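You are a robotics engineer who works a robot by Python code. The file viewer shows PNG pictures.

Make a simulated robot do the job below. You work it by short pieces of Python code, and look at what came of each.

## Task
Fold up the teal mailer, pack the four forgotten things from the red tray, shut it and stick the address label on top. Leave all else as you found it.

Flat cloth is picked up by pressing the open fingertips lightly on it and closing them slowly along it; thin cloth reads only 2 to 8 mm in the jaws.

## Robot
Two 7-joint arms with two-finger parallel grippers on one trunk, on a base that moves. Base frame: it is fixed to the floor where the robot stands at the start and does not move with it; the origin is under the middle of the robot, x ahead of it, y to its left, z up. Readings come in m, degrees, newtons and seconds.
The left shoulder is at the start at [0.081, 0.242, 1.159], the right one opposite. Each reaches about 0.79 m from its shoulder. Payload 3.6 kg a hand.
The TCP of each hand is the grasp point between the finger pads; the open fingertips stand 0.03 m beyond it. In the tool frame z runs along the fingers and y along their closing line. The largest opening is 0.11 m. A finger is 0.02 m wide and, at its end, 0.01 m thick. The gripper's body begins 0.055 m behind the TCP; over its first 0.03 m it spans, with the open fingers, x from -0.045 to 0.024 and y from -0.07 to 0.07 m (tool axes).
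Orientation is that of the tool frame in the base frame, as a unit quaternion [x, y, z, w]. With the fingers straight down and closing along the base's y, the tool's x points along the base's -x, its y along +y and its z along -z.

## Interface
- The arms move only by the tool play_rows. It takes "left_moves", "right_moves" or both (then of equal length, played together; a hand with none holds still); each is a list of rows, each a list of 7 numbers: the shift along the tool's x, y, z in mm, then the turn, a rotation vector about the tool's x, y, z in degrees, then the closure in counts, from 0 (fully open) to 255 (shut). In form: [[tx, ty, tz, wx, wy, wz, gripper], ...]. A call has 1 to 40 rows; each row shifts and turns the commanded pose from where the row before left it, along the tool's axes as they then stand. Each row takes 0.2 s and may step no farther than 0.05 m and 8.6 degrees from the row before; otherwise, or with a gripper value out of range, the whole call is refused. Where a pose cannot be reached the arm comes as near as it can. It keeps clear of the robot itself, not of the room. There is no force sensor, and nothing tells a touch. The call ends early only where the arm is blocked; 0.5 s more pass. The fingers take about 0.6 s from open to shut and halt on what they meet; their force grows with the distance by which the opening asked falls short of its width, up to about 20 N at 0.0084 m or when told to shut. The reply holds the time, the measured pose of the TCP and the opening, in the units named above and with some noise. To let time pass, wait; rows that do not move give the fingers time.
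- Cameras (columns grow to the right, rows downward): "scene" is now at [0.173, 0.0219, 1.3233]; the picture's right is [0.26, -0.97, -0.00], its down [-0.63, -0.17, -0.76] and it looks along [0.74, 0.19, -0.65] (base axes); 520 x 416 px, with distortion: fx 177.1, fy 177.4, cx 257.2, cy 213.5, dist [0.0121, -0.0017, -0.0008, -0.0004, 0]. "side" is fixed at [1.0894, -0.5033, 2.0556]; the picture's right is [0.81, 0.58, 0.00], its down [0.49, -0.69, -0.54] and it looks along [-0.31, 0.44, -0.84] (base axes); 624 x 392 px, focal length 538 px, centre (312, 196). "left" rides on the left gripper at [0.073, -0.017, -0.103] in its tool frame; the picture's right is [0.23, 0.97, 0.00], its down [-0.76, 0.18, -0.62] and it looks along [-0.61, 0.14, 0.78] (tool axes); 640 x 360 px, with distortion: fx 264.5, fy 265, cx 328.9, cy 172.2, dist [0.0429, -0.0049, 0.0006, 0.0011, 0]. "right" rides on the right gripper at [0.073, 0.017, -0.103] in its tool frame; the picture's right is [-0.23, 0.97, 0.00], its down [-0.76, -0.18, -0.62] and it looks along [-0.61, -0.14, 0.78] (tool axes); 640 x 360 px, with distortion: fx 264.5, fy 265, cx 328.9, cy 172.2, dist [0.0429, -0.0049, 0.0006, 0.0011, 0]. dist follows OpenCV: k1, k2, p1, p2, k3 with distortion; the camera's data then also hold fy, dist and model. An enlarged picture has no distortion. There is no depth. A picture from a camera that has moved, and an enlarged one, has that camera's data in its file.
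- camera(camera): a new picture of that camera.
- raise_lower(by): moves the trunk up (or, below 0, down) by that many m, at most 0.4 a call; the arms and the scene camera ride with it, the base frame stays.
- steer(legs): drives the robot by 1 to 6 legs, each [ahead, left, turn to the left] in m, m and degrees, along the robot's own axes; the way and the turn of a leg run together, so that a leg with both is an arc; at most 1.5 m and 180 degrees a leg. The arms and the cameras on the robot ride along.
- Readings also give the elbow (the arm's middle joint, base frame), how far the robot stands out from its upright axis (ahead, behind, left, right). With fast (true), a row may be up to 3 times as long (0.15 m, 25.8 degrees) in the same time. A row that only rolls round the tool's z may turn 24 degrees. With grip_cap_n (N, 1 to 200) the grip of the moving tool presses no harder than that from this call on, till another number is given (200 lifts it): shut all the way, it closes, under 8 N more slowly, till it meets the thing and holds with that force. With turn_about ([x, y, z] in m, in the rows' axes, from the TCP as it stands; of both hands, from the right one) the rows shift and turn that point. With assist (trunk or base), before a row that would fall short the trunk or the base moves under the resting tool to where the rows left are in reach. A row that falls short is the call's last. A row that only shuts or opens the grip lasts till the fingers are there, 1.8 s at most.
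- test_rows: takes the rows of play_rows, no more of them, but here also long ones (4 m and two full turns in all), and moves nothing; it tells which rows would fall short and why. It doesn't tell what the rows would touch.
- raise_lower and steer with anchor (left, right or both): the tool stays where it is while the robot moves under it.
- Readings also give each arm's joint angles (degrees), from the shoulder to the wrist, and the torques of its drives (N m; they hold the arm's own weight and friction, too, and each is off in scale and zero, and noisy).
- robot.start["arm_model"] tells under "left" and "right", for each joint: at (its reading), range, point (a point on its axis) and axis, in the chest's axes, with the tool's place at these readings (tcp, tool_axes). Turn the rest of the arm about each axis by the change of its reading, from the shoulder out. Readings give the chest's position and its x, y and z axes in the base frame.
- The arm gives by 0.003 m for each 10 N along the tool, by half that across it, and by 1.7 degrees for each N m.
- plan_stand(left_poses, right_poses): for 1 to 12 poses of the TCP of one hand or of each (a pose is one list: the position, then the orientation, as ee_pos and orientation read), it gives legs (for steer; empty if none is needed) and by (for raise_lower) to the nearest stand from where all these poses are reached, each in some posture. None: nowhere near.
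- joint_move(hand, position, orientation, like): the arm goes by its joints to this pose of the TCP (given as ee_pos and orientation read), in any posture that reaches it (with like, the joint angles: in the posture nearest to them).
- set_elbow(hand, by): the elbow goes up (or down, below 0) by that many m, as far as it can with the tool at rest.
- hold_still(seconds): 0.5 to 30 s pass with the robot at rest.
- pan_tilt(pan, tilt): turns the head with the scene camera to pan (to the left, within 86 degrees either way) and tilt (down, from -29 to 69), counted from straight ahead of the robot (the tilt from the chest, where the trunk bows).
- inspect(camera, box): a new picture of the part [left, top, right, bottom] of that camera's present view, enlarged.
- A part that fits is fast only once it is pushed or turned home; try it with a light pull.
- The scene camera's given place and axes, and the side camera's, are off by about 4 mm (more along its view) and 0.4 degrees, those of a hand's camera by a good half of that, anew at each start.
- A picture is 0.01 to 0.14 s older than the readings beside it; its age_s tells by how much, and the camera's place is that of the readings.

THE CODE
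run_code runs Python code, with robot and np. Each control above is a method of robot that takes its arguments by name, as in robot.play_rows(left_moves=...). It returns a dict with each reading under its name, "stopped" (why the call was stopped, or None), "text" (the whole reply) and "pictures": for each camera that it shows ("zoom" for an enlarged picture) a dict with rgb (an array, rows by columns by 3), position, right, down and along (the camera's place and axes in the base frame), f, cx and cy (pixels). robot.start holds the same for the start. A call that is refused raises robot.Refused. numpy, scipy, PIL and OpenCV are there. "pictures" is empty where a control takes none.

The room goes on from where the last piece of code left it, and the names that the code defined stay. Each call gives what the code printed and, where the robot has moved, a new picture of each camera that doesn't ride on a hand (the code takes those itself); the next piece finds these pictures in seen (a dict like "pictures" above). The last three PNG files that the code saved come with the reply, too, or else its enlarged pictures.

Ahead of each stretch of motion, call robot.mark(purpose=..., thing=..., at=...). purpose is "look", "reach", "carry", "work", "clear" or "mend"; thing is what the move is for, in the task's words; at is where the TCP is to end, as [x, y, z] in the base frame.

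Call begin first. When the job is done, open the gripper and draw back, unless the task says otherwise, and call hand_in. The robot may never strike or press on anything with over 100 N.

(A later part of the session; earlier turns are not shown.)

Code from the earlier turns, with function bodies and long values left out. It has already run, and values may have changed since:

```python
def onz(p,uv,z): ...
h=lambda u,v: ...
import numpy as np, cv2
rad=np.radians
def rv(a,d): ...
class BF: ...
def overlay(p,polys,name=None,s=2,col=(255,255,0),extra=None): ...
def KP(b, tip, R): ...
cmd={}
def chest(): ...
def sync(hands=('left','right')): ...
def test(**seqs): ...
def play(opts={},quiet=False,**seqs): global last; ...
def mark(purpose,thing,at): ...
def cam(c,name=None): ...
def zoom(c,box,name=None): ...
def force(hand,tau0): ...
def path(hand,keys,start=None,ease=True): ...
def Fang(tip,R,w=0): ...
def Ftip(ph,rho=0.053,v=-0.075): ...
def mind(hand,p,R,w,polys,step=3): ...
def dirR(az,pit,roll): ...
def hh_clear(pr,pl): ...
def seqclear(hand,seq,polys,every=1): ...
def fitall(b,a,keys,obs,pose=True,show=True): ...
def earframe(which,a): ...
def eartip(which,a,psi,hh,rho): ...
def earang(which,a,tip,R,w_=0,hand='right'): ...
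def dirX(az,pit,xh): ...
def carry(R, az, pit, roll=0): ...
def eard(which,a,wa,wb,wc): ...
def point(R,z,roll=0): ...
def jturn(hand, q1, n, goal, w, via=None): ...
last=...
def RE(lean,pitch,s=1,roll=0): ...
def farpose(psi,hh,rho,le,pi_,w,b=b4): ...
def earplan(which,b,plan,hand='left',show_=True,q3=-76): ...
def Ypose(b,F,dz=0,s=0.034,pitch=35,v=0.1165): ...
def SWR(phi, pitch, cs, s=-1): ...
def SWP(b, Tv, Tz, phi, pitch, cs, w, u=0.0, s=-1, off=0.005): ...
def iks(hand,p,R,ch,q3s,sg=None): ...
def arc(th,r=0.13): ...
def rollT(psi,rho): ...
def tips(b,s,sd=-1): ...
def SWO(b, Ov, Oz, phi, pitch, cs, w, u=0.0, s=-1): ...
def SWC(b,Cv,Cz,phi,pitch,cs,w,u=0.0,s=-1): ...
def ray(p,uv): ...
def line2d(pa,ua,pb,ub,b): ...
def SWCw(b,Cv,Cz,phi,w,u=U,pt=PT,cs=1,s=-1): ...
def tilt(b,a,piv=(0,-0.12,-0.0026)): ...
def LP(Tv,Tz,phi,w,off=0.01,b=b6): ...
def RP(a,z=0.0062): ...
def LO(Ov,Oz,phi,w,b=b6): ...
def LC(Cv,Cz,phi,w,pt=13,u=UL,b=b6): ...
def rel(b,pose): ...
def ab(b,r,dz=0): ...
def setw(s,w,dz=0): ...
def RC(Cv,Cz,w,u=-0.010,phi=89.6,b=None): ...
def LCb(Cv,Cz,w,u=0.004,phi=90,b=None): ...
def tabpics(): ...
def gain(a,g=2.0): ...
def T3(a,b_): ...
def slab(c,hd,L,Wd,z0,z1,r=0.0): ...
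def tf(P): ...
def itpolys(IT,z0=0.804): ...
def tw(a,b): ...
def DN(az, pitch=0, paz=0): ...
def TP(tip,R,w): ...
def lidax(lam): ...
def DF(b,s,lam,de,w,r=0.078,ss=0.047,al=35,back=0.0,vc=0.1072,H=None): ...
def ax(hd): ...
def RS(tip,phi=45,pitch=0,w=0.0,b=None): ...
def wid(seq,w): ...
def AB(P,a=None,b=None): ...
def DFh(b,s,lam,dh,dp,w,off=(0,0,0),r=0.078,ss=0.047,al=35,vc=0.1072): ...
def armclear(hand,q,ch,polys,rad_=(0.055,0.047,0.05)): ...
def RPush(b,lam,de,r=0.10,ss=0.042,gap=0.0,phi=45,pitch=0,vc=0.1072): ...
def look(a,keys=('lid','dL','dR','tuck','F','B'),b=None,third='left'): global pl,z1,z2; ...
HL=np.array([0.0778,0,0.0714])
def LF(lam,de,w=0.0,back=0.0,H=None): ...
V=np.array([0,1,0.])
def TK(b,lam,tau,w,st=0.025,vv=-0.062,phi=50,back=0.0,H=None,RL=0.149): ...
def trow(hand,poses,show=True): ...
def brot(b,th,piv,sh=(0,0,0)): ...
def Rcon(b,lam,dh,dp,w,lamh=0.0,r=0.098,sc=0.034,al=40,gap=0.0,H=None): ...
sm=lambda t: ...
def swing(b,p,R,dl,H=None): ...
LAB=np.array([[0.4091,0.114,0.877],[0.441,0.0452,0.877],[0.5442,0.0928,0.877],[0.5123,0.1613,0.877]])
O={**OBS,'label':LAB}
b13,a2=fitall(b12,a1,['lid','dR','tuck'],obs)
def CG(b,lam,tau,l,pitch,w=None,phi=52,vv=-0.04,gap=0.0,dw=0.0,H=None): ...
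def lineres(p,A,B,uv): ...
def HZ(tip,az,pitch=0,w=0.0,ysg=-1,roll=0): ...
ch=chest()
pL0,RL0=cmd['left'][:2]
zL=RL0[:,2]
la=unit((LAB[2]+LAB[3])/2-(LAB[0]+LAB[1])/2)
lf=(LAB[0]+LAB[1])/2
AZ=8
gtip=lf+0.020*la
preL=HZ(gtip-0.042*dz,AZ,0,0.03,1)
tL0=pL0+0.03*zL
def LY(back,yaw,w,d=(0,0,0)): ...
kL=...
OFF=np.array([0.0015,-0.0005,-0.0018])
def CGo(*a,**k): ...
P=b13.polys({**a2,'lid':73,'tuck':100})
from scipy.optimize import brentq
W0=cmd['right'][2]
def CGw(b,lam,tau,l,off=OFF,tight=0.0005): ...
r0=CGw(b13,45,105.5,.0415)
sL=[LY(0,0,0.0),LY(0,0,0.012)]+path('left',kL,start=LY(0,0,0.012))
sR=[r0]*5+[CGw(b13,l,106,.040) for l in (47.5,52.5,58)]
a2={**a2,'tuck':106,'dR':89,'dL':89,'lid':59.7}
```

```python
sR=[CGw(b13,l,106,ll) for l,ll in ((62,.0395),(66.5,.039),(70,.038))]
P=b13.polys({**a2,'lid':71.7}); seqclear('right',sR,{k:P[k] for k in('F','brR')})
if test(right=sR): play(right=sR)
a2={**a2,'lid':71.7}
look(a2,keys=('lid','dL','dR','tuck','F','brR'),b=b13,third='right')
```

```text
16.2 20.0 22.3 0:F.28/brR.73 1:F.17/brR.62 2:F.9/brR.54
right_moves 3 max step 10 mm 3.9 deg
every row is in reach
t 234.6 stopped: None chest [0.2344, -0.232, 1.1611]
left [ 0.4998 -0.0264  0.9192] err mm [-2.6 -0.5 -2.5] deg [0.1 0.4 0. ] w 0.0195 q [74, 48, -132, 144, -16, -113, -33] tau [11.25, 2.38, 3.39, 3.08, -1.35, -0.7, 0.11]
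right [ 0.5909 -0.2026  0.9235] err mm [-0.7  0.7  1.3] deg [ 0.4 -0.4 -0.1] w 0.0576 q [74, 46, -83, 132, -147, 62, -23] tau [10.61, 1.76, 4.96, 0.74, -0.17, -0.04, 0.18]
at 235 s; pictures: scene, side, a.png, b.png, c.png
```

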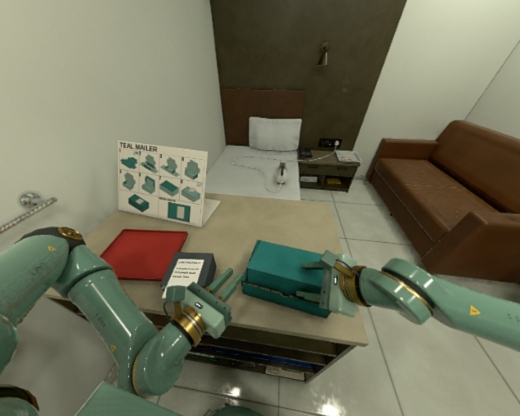

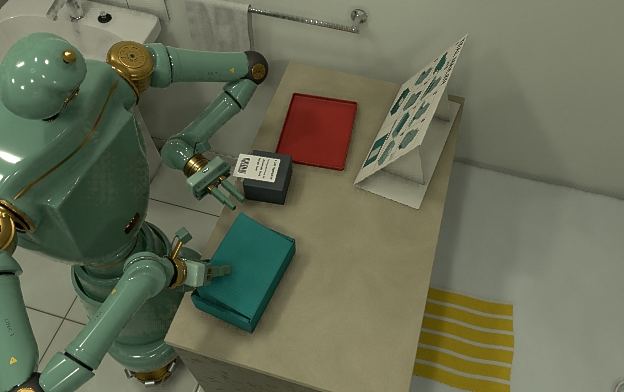

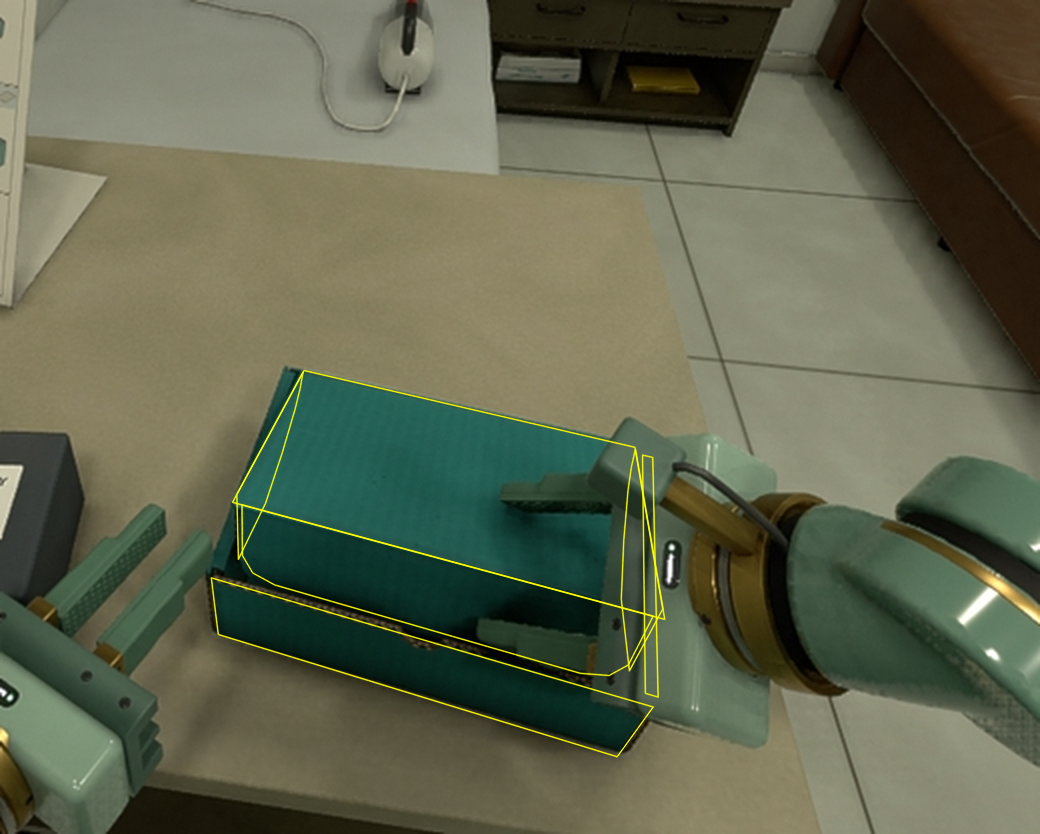

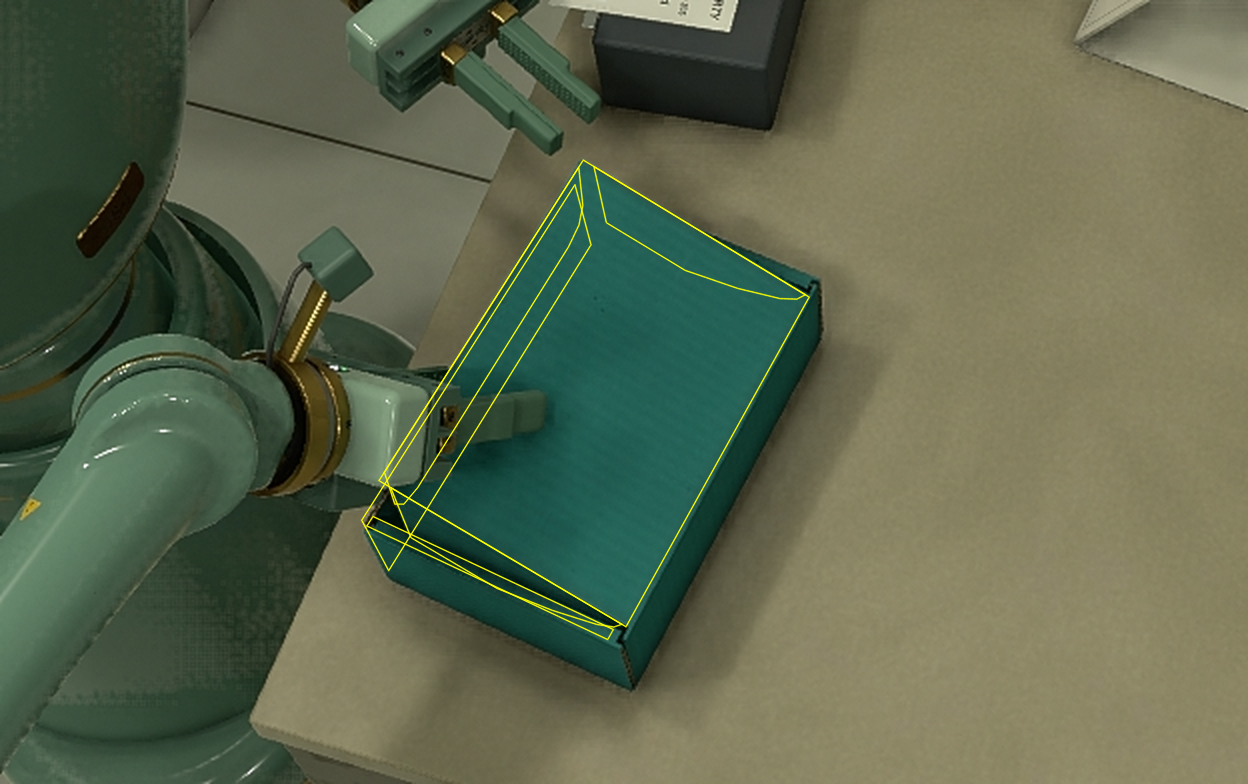

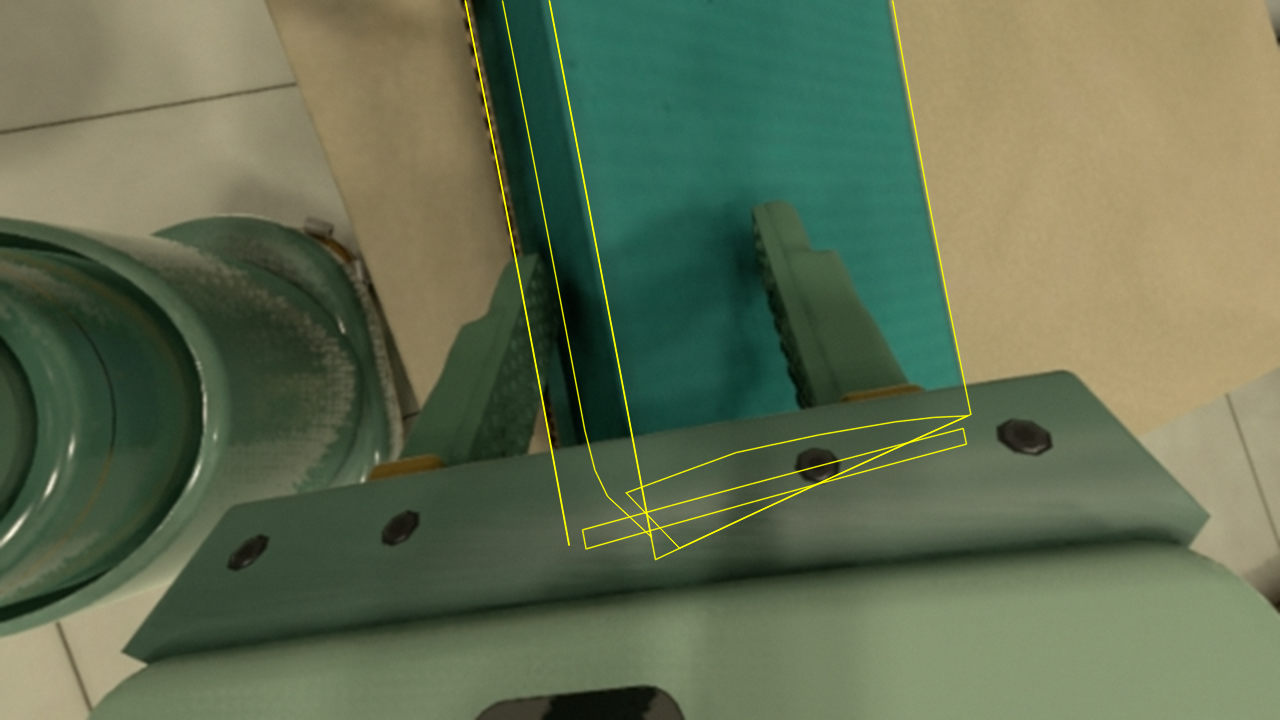

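```python
def FG(b,lam,r,pitch,w,phi=52,vv=-0.04,gap=0.0):
    er,en=lidax(lam); R=b.R.T@RS([0,0,0],phi,pitch,b=b)[1]; yu=R[:,1]*np.sign(R[0,1]); rr=0.002
    B=HL+r*er-(0.0013+rr+gap+max(0,0.006*(yu@en)))*en+vv*V
    tip=B-yu*(w/2+rr)+R[:,0]*(0.01-rr)+R[:,2]*rr
    return (*KP(b,tip,R),w)
b14=BF(*(b13.c[:2]+0.0012*b13.R[:2,0]),b13.hd,0.803)
p_,R_,_=cmd['right']; yu=b14.R.T@R_[:,1]; yu*=np.sign(yu[0]); Rb=b14.R.T@R_
Bc=b14.inv(p_+0.03*R_[:,2])+yu*(W0/2+.002)-Rb[:,0]*0.008-Rb[:,2]*0.002; rB=(Bc-HL)@lidax(70)[0]; print(Bc,rB)
sR=[]
for l,pt,dr in ((71.5,15,0.002),(75,8,0.003),(80,1.5,0.003),(85,-3,0.003),(89,-6,0.003),(91.3,-7.5,0.003)):
    p,R,w=FG(b14,l,rB+dr,pt,W0); sR.append((p+[0,0,-0.0012],R,w))
    P=b14.polys({**a2,'lid':l+1.7,'tuck':168.7+(l-71)*0.38-l}); print(l,b14.inv(sR[-1][0]+0.03*R[:,2]).round(4),end=' '); seqclear('right',sR[-1:],{k:P[k] for k in('F','brR','tuck')})
print(test(right=sR))
```

```text
[-0.01240521 -0.04075383  0.1056549 ] 0.09648103635122258
71.5 [-0.0444 -0.0325  0.1   ] 0:tuck.1/tuck.25
75 [-0.0476 -0.0325  0.0983] 0:tuck.5/tuck.31
80 [-0.0497 -0.0325  0.0933] 0:tuck.8/tuck.39
85 [-0.0508 -0.0325  0.0871] 0:tuck.9/tuck.47
89 [-0.0511 -0.0325  0.0822] 0:F.9/brR.47
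91.3 [-0.0511 -0.0325  0.0794] 0:F.7/brR.44
right_moves 6 max step 6 mm 7.3 deg
every row is in reach
True
at 235 s; pictures: scene, side
```

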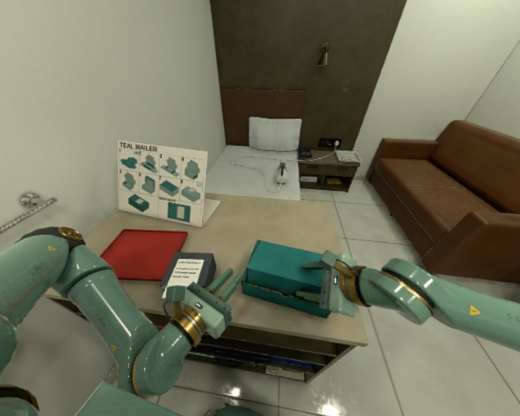

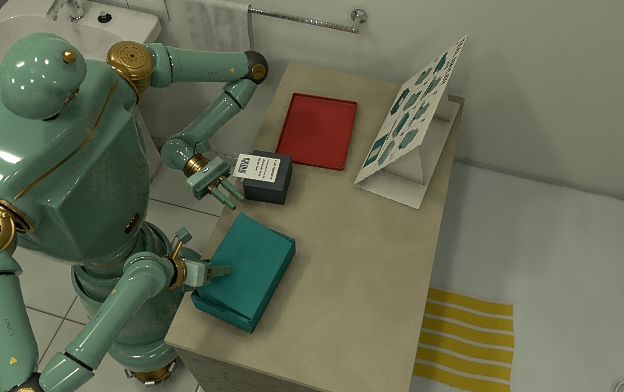

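```python
mark('work','lid of the teal mailer',sR[-1][0])
tau0=np.array(last['right_joint torques'])
play(right=sR)
a2={**a2,'lid':92.5,'tuck':86}
try: print(force('right',tau0))
except Exception as e: print(e)
look(a2,keys=('lid','F','brR','brL'),b=b14,third='right')
```

```text
t 236.1 stopped: None chest [0.2349, -0.2322, 1.1619]
left [ 0.5004 -0.0264  0.9191] err mm [-2.  -0.5 -2.6] deg [0.1 0.4 0.2] w 0.0195 q [74, 48, -132, 144, -16, -113, -33] tau [11.41, 2.22, 3.22, 3.0, -1.32, -0.66, 0.07]
right [ 0.5938 -0.2028  0.9065] err mm [-0.  -0.7  0.7] deg [ 0.2 -0.4 -0.1] w 0.0559 q [76, 42, -81, 114, -108, 66, -38] tau [12.42, -0.39, 4.54, 2.13, 0.26, 0.16, 0.17]
[ 2.4 -2.2 -2.8]
at 236 s; pictures: scene, side, a.png, b.png, c.png
```

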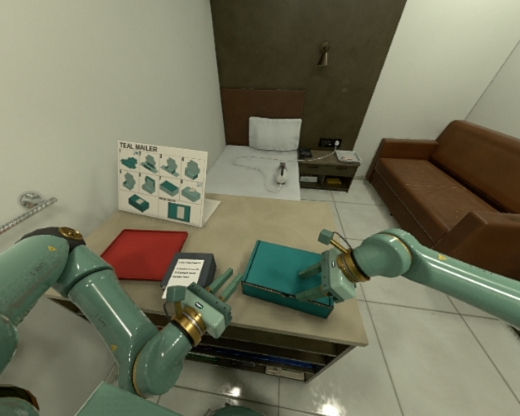

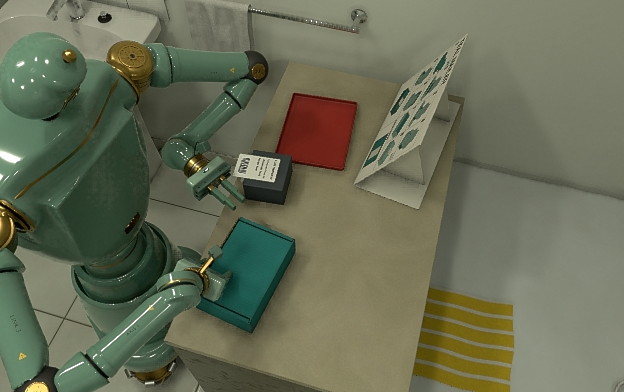

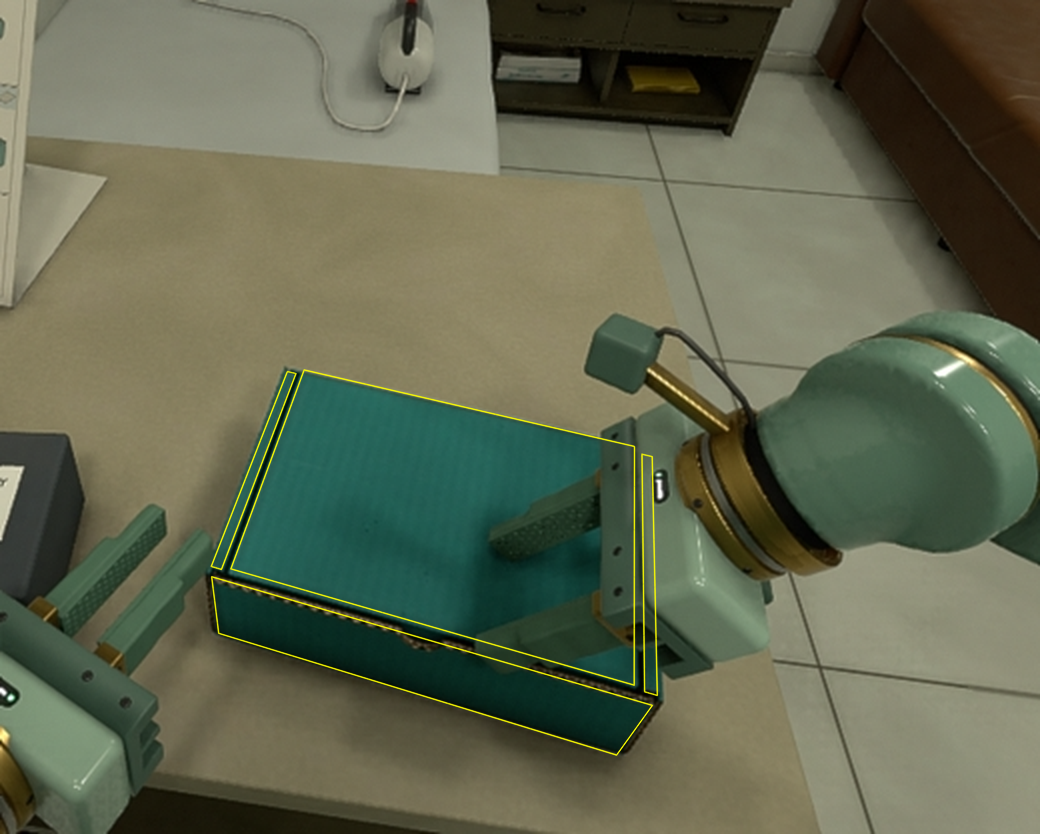

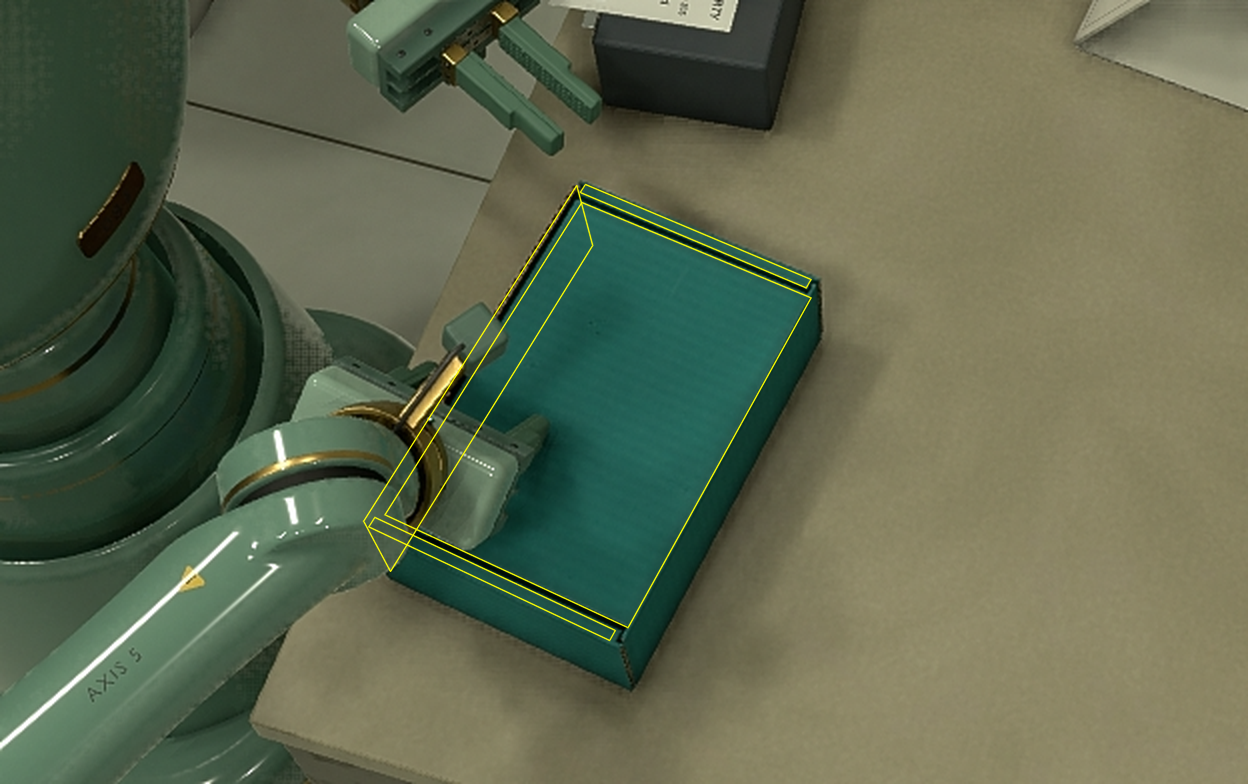

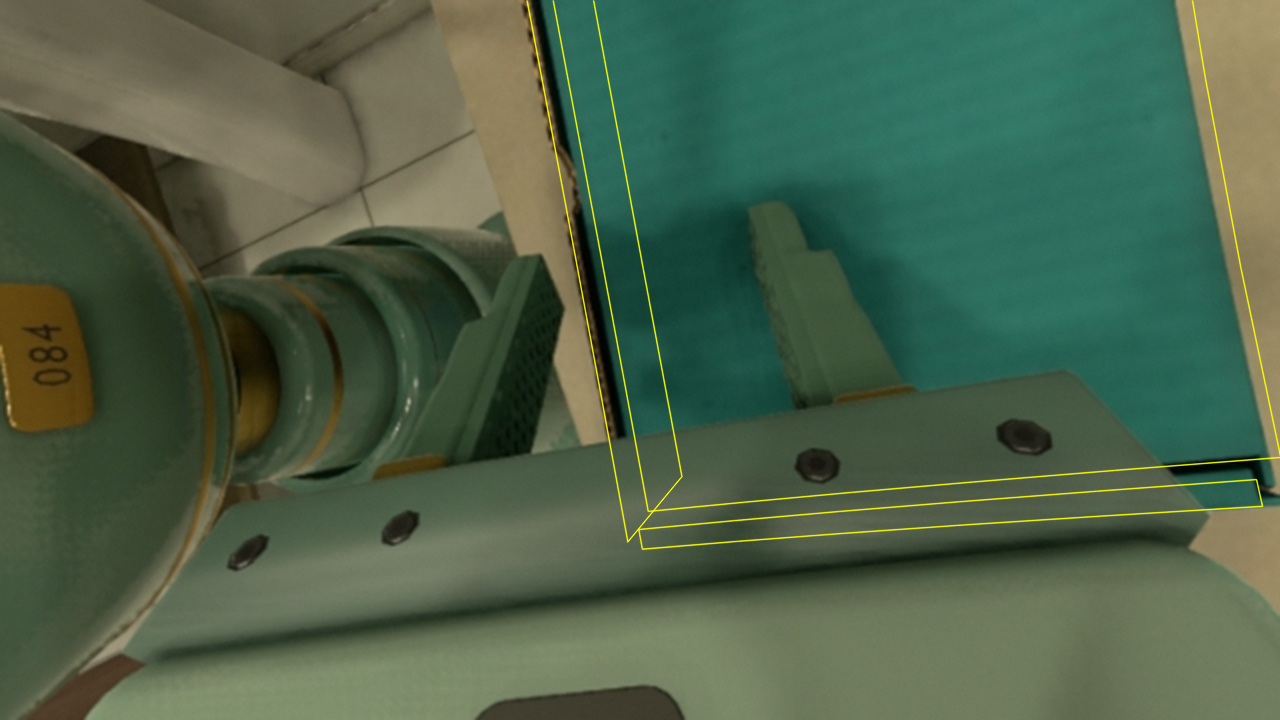

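```python
wR=RS([0.005,-0.095,0.135],52,0,W0,b=b14)
sR=path('right',[(cmd['right'][0]+[0,0,0.022],cmd['right'][1],W0,2),(*wR,3)])
mark('clear','lid of the teal mailer',wR[0]); play(right=sR)
look(a2,keys=('lid','F','brR','brL'),b=b14,third='right')
z3=zoom('scene',(240,230,345,325)); overlay(z3,{},'a.png'); z4=zoom('side',(180,208,305,340)); overlay(z4,{},'b.png')
```

```text
t 237.6 stopped: None chest [0.2349, -0.2319, 1.1618]
left [ 0.5005 -0.0262  0.919 ] err mm [-1.9 -0.3 -2.7] deg [0.1 0.4 0.2] w 0.0195 q [74, 48, -132, 144, -16, -113, -33] tau [10.81, 1.86, 3.26, 3.47, -1.28, -0.68, 0.1]
right [ 0.6569 -0.2545  0.9621] err mm [-0.  -0.1  0.5] deg [-0.1 -0.3 -0.3] w 0.0557 q [82, 50, -76, 111, -101, 71, -52] tau [14.25, -0.06, 6.95, 0.95, 0.15, -0.24, 0.15]
at 238 s; pictures: scene, side, c.png, a.png, b.png
```

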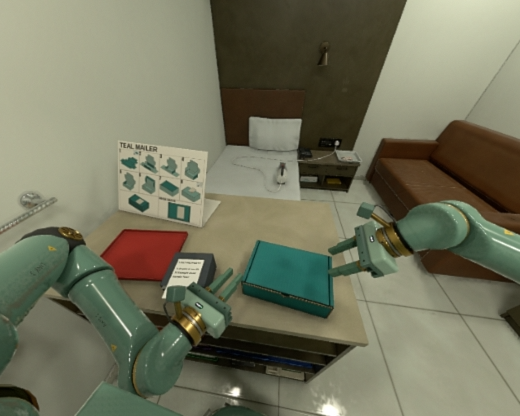

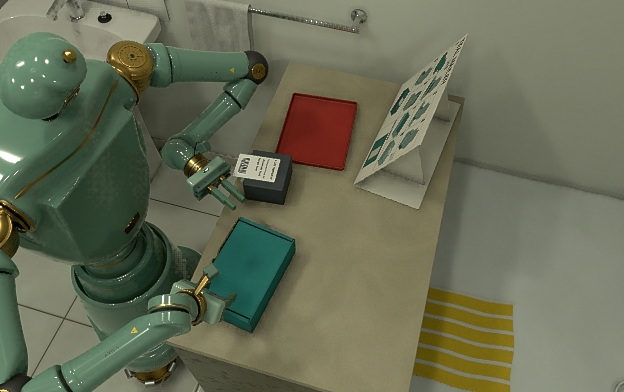

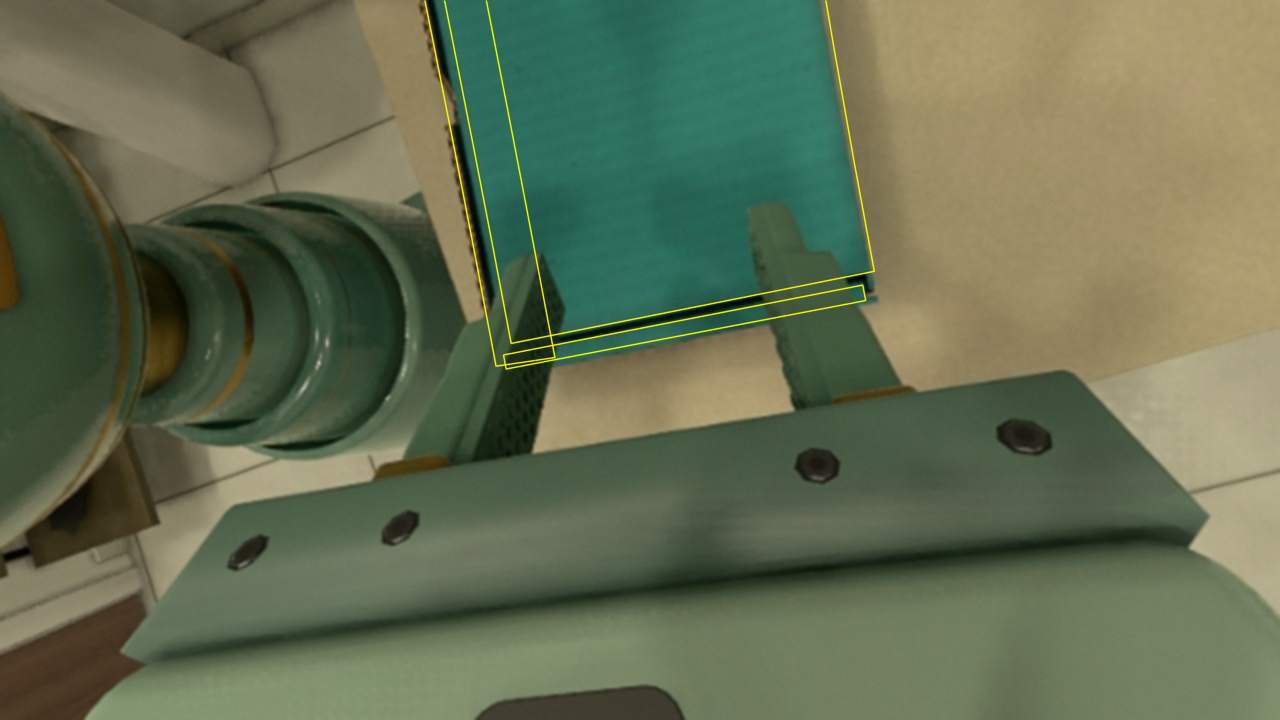

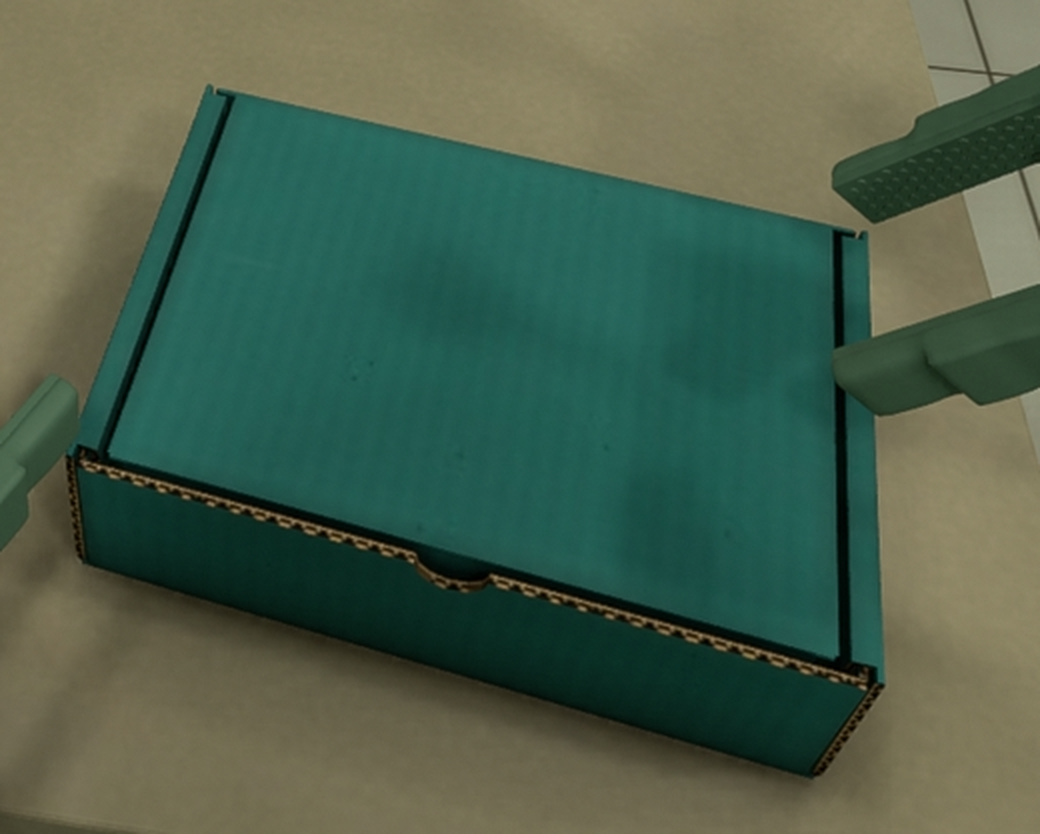

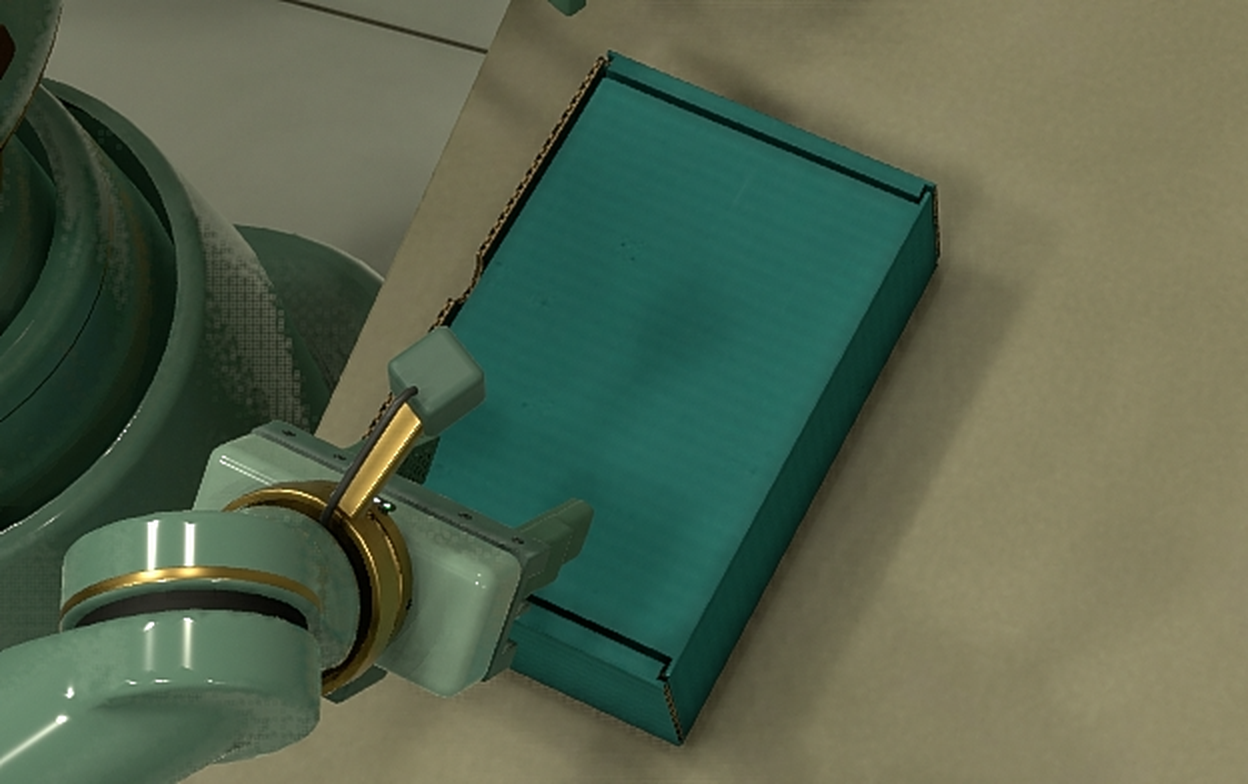

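```python
sd=cam('side'); print('sink corners',[onz(sd,uv,0.85).round(2) for uv in((158,30),(135,90),(150,20))])
mark('reach','address label',HZ(gtip,AZ,0,0.03,1)[0])
last=robot.steer(legs=[[-0.10,0.0,0.0]],anchor='right'); print(last['stopped'],last['robot x, y, heading'],last['time']); sync()
for hnd in('left','right'): print(hnd,last[hnd+'_ee_pos'],last[hnd+'_joint angles'],cmd[hnd][0].round(4),cmd[hnd][2])
za=zoom('side',(222,138,302,212)); zc=zoom('scene',(160,220,240,290)); overlay(zc,{'l':LAB},'a.png'); pl=cam('left'); overlay(pl,{'l':LAB},'b.png'); overlay(za,{'l':LAB},'c.png')
```

```text
sink corners [array([-0.16,  0.37,  0.85]), array([-0.02,  0.13,  0.85]), array([-0.22,  0.39,  0.85])]
None [0.0751, -0.2652, 11.9] 240.5
left [0.4026, -0.0474, 0.9191] [74.3, 47.8, -132.3, 143.8, -16.4, -113.2, -33.1] [ 0.4026 -0.0474  0.9191] 0.02
right [0.6572, -0.2544, 0.9621] [85.9, 37.3, -77.0, 83.5, -96.1, 78.0, -70.5] [ 0.6572 -0.2544  0.9621] 0.05604699262974219
at 240 s; pictures: scene, side, a.png, b.png, c.png
```

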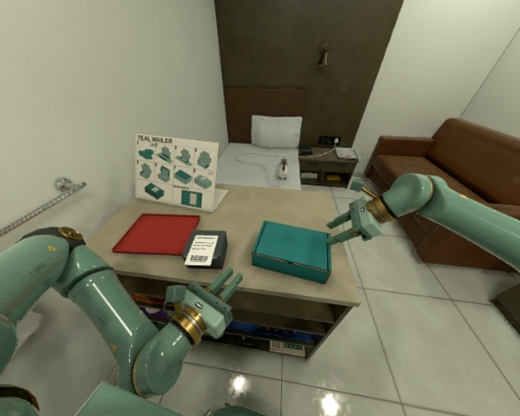

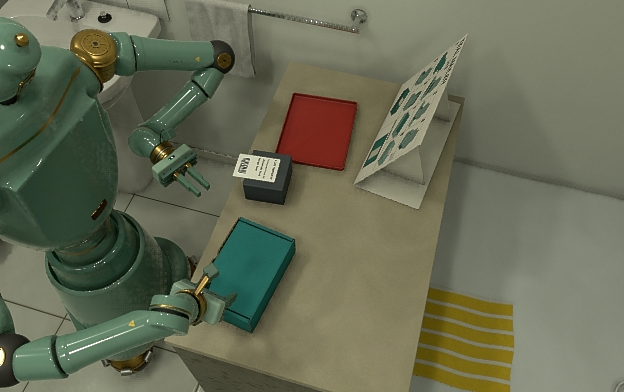

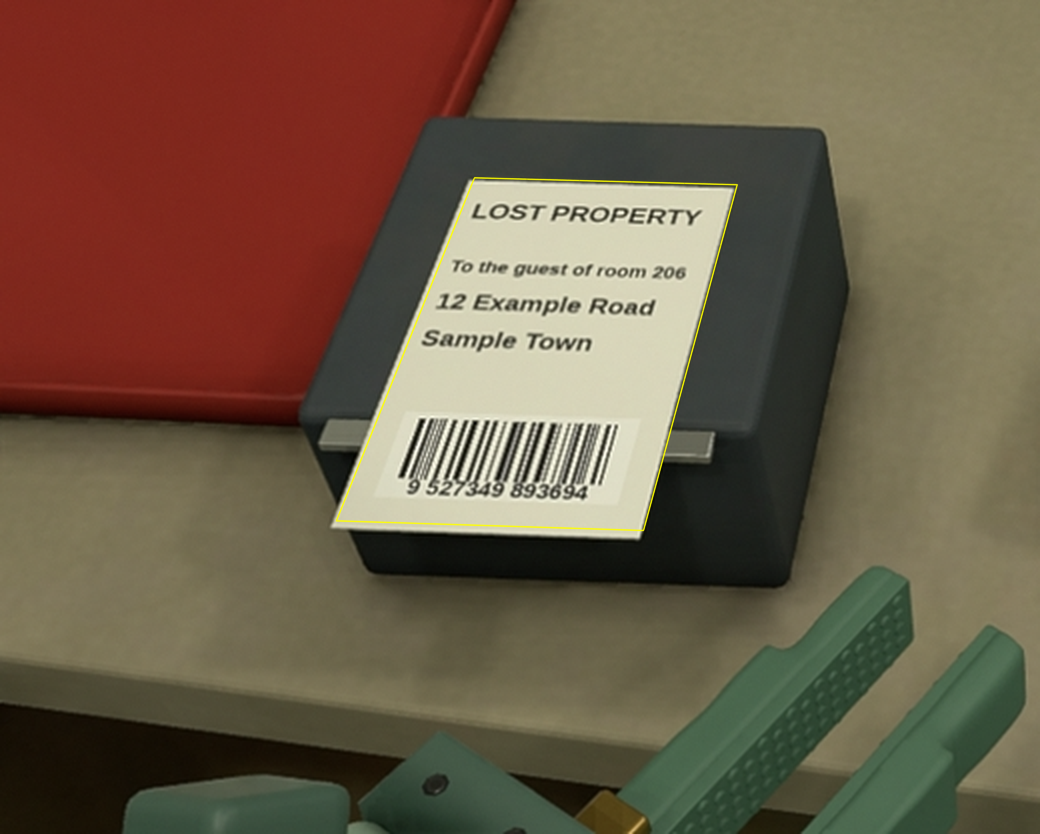

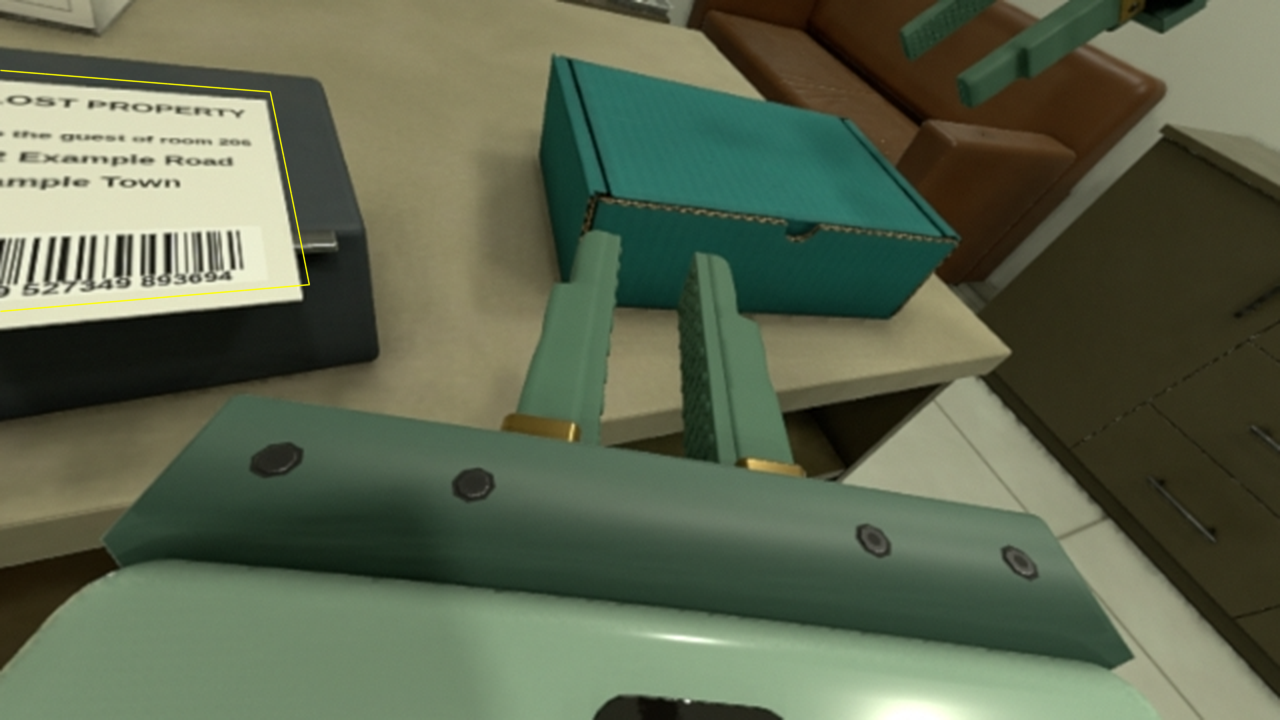

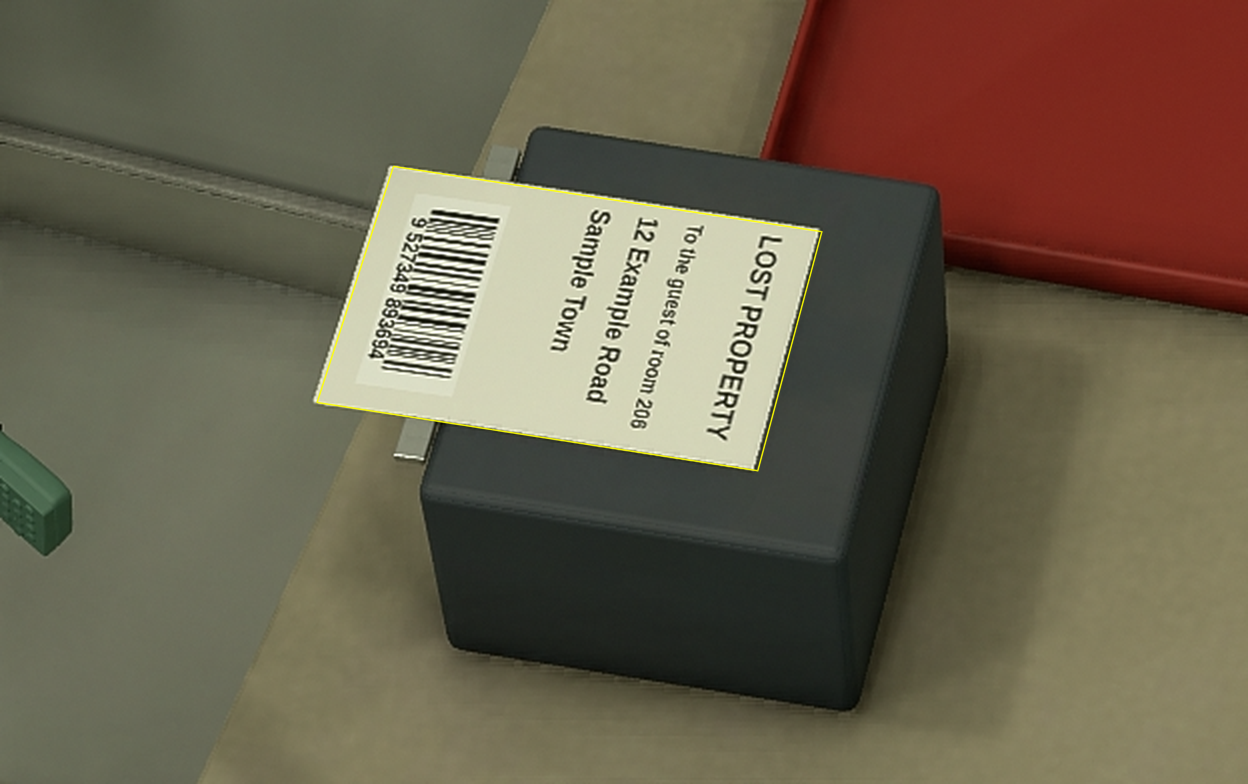

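```python
def tri2(obs):
    A=np.zeros((3,3)); b=np.zeros(3)
    for p,uv in obs:
        d=ray(p,uv); o=np.array(p['position']); wt=1/np.linalg.norm(o-[0.47,0.1,0.877])
        M=(np.eye(3)-np.outer(d,d))*wt; A+=M; b+=M@o
    x=np.linalg.solve(A,b); return x,[round(float(np.linalg.norm(np.cross(ray(p,uv),x-p['position']))*1e3),1) for p,uv in obs]
for n,o in dict(FR=[(pl,h(302,300)),(zc,h(640,539)),(za,h(314,403))],BR=[(pl,h(267,99)),(zc,h(735,187)),(za,h(757,469))],FL=[(zc,h(331,527)),(za,h(389,167))],BL=[(zc,h(469,181)),(za,h(820,230))],bar=[(pl,h(336,246)),(zc,h(711,459)),(za,h(394,456))]).items():
    x,r=tri2(o); print(n,x.round(4),r, 'along',round((x-lf)@la,4))
for z in(0.873,0.875,0.877): print(z,onz(pl,h(302,300),z).round(4),onz(pl,h(267,99),z).round(4))
print('box corners via left cam',[ (b14.inv(onz(pl,h(*uv),0.803+zz))).round(4) for uv,zz in(((596,196),0.0705),((955,240),0.0705),((556,56),0.073))])
```

```text
FR [0.4392 0.047  0.8724] [0.5, 1.4, 1.2] along -0.0008
BR [0.5437 0.0943 0.8743] [0.4, 1.1, 1.2] along 0.114
FL [0.4075 0.1143 0.8761] [0.2, 0.6] along -0.0015
BL [0.5111 0.1623 0.8763] [0.1, 0.4] along 0.1127
bar [0.4662 0.0462 0.8722] [0.5, 1.5, 1.5] along 0.0235
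0.873 [0.4381 0.0467 0.873 ] [0.5452 0.0951 0.873 ]
0.875 [0.4363 0.0458 0.875 ] [0.5418 0.0935 0.875 ]
0.877 [0.4344 0.0448 0.877 ] [0.5383 0.0918 0.877 ]
box corners via left cam [array([-0.0816,  0.1191,  0.0705]), array([-0.0798, -0.1086,  0.0705]), array([0.0621, 0.1222, 0.073 ])]
at 240 s; pictures: none, as the robot has not moved
```

```python
lf=np.array([0.4237,0.0807,0.8745]); AZ=24.7; la=np.array([np.cos(rad(AZ)),np.sin(rad(AZ)),0])
gtip=lf+0.016*la
kL=[(*HZ([0.405,0.010,0.895],8,3,0.028,1,42),6),(*HZ(gtip-0.036*la,AZ,0,0.03,1,0),6),(*HZ(gtip-0.003*la,AZ,0,0.03,1,0),2)]
sL=path('left',kL); ch=chest()
O['label']=LAB-[0.001,-0.001,0.0025]
seqclear('left',sL,O)
for i in (4,8,len(sL)-1): print(i,[ (q,armclear('left',q,ch,O)[0]) for q in iks('left',sL[i][0],sL[i][1],ch,[-130,-110,-90],-1)])
ok=test(left=sL+[HZ(gtip+[0,0,0.03],AZ,0,0,1),HZ(b14.p(-0.041,-0.018,0.11),10,0,0,1),HZ(b14.p(-0.041,-0.018,0.088),10,6,0,1),HZ(b14.p(-0.095,-0.018,0.095),10,6,0,1)][:1])
print(ok)
```

```text
0:label.79/label.99 1:label.73/label.103 2:label.67/label.106 3:label.56/label.108 4:label.50/label.111 5:label.46/label.114 6:label.42/label.116 7:label.39/label.118 8:label.36/t.117 9:label.35/t.114 10:label.32/t.111 11:label.30/t.107 12:label.29/t.104 13:label.27/t.100 14:label.25/t.97 15:label.15/t.81 16:label.15/t.65
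4 [([64, 52, -130, 140, -21, -124, 4], [0.215, 0.247, 1.023]), ([46, 58, -110, 140, -34, -107, -10], [0.156, 0.253, 1.003]), ([28, 59, -90, 140, -42, -94, -19], [0.112, 0.246, 0.984])]
8 [([61, 50, -130, 136, -10, -140, 45], [0.215, 0.239, 1.01]), ([44, 56, -110, 136, -28, -120, 27], [0.157, 0.246, 0.992]), ([26, 58, -90, 136, -39, -106, 16], [0.107, 0.242, 0.978])]
16 [([68, 49, -130, 129, 13, -152, 93], [0.236, 0.24, 1.028]), ([51, 55, -110, 129, -11, -131, 70], [0.18, 0.248, 1.003]), ([34, 57, -90, 129, -24, -117, 56], [0.134, 0.244, 0.983])]
left_moves 18 max step 30 mm 8.1 deg
every row is in reach
True
at 240 s; pictures: scene, side
```

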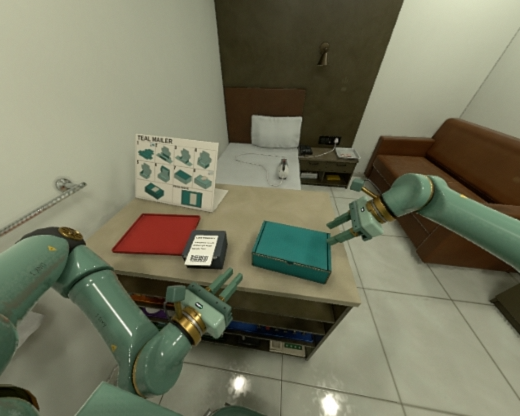

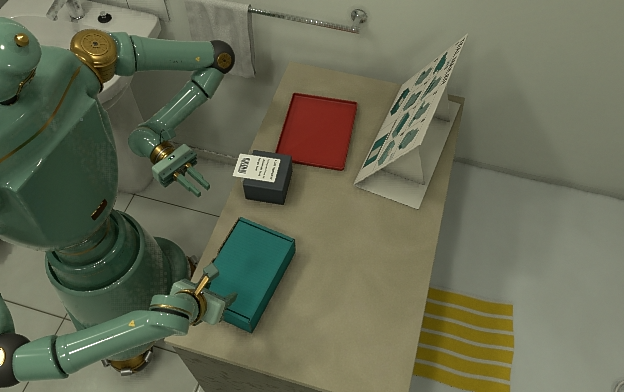

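```python
mark('reach','address label',HZ(gtip,AZ,0,0.03,1)[0])
play(left=sL)
pl=cam('left'); overlay(pl,{'l':O['label']},'a.png'); zl=zoom('left',(230,40,430,230)); overlay(zl,{},'b.png'); za=zoom('side',(212,138,292,212)); overlay(za,{'l':LAB},'c.png')
```

```text
t 244.4 stopped: None chest [0.1365, -0.2524, 1.1638]
left [0.409 0.073 0.873] err mm [ 0.7 -0.6 -1.5] deg [-0.1 -0.2 -0.2] w 0.0308 q [35, 56, -91, 128, -24, -117, 56] tau [7.87, 7.45, 2.86, 3.45, -1.3, -0.7, 0.04]
right [ 0.6573 -0.2544  0.9621] err mm [0.1 0.  0. ] deg [ 0.   0.  -0.1] w 0.0557 q [86, 37, -77, 84, -96, 78, -70] tau [17.02, -0.18, 7.1, 1.18, 0.43, -0.06, 0.06]
at 244 s; pictures: scene, side, a.png, b.png, c.png
```

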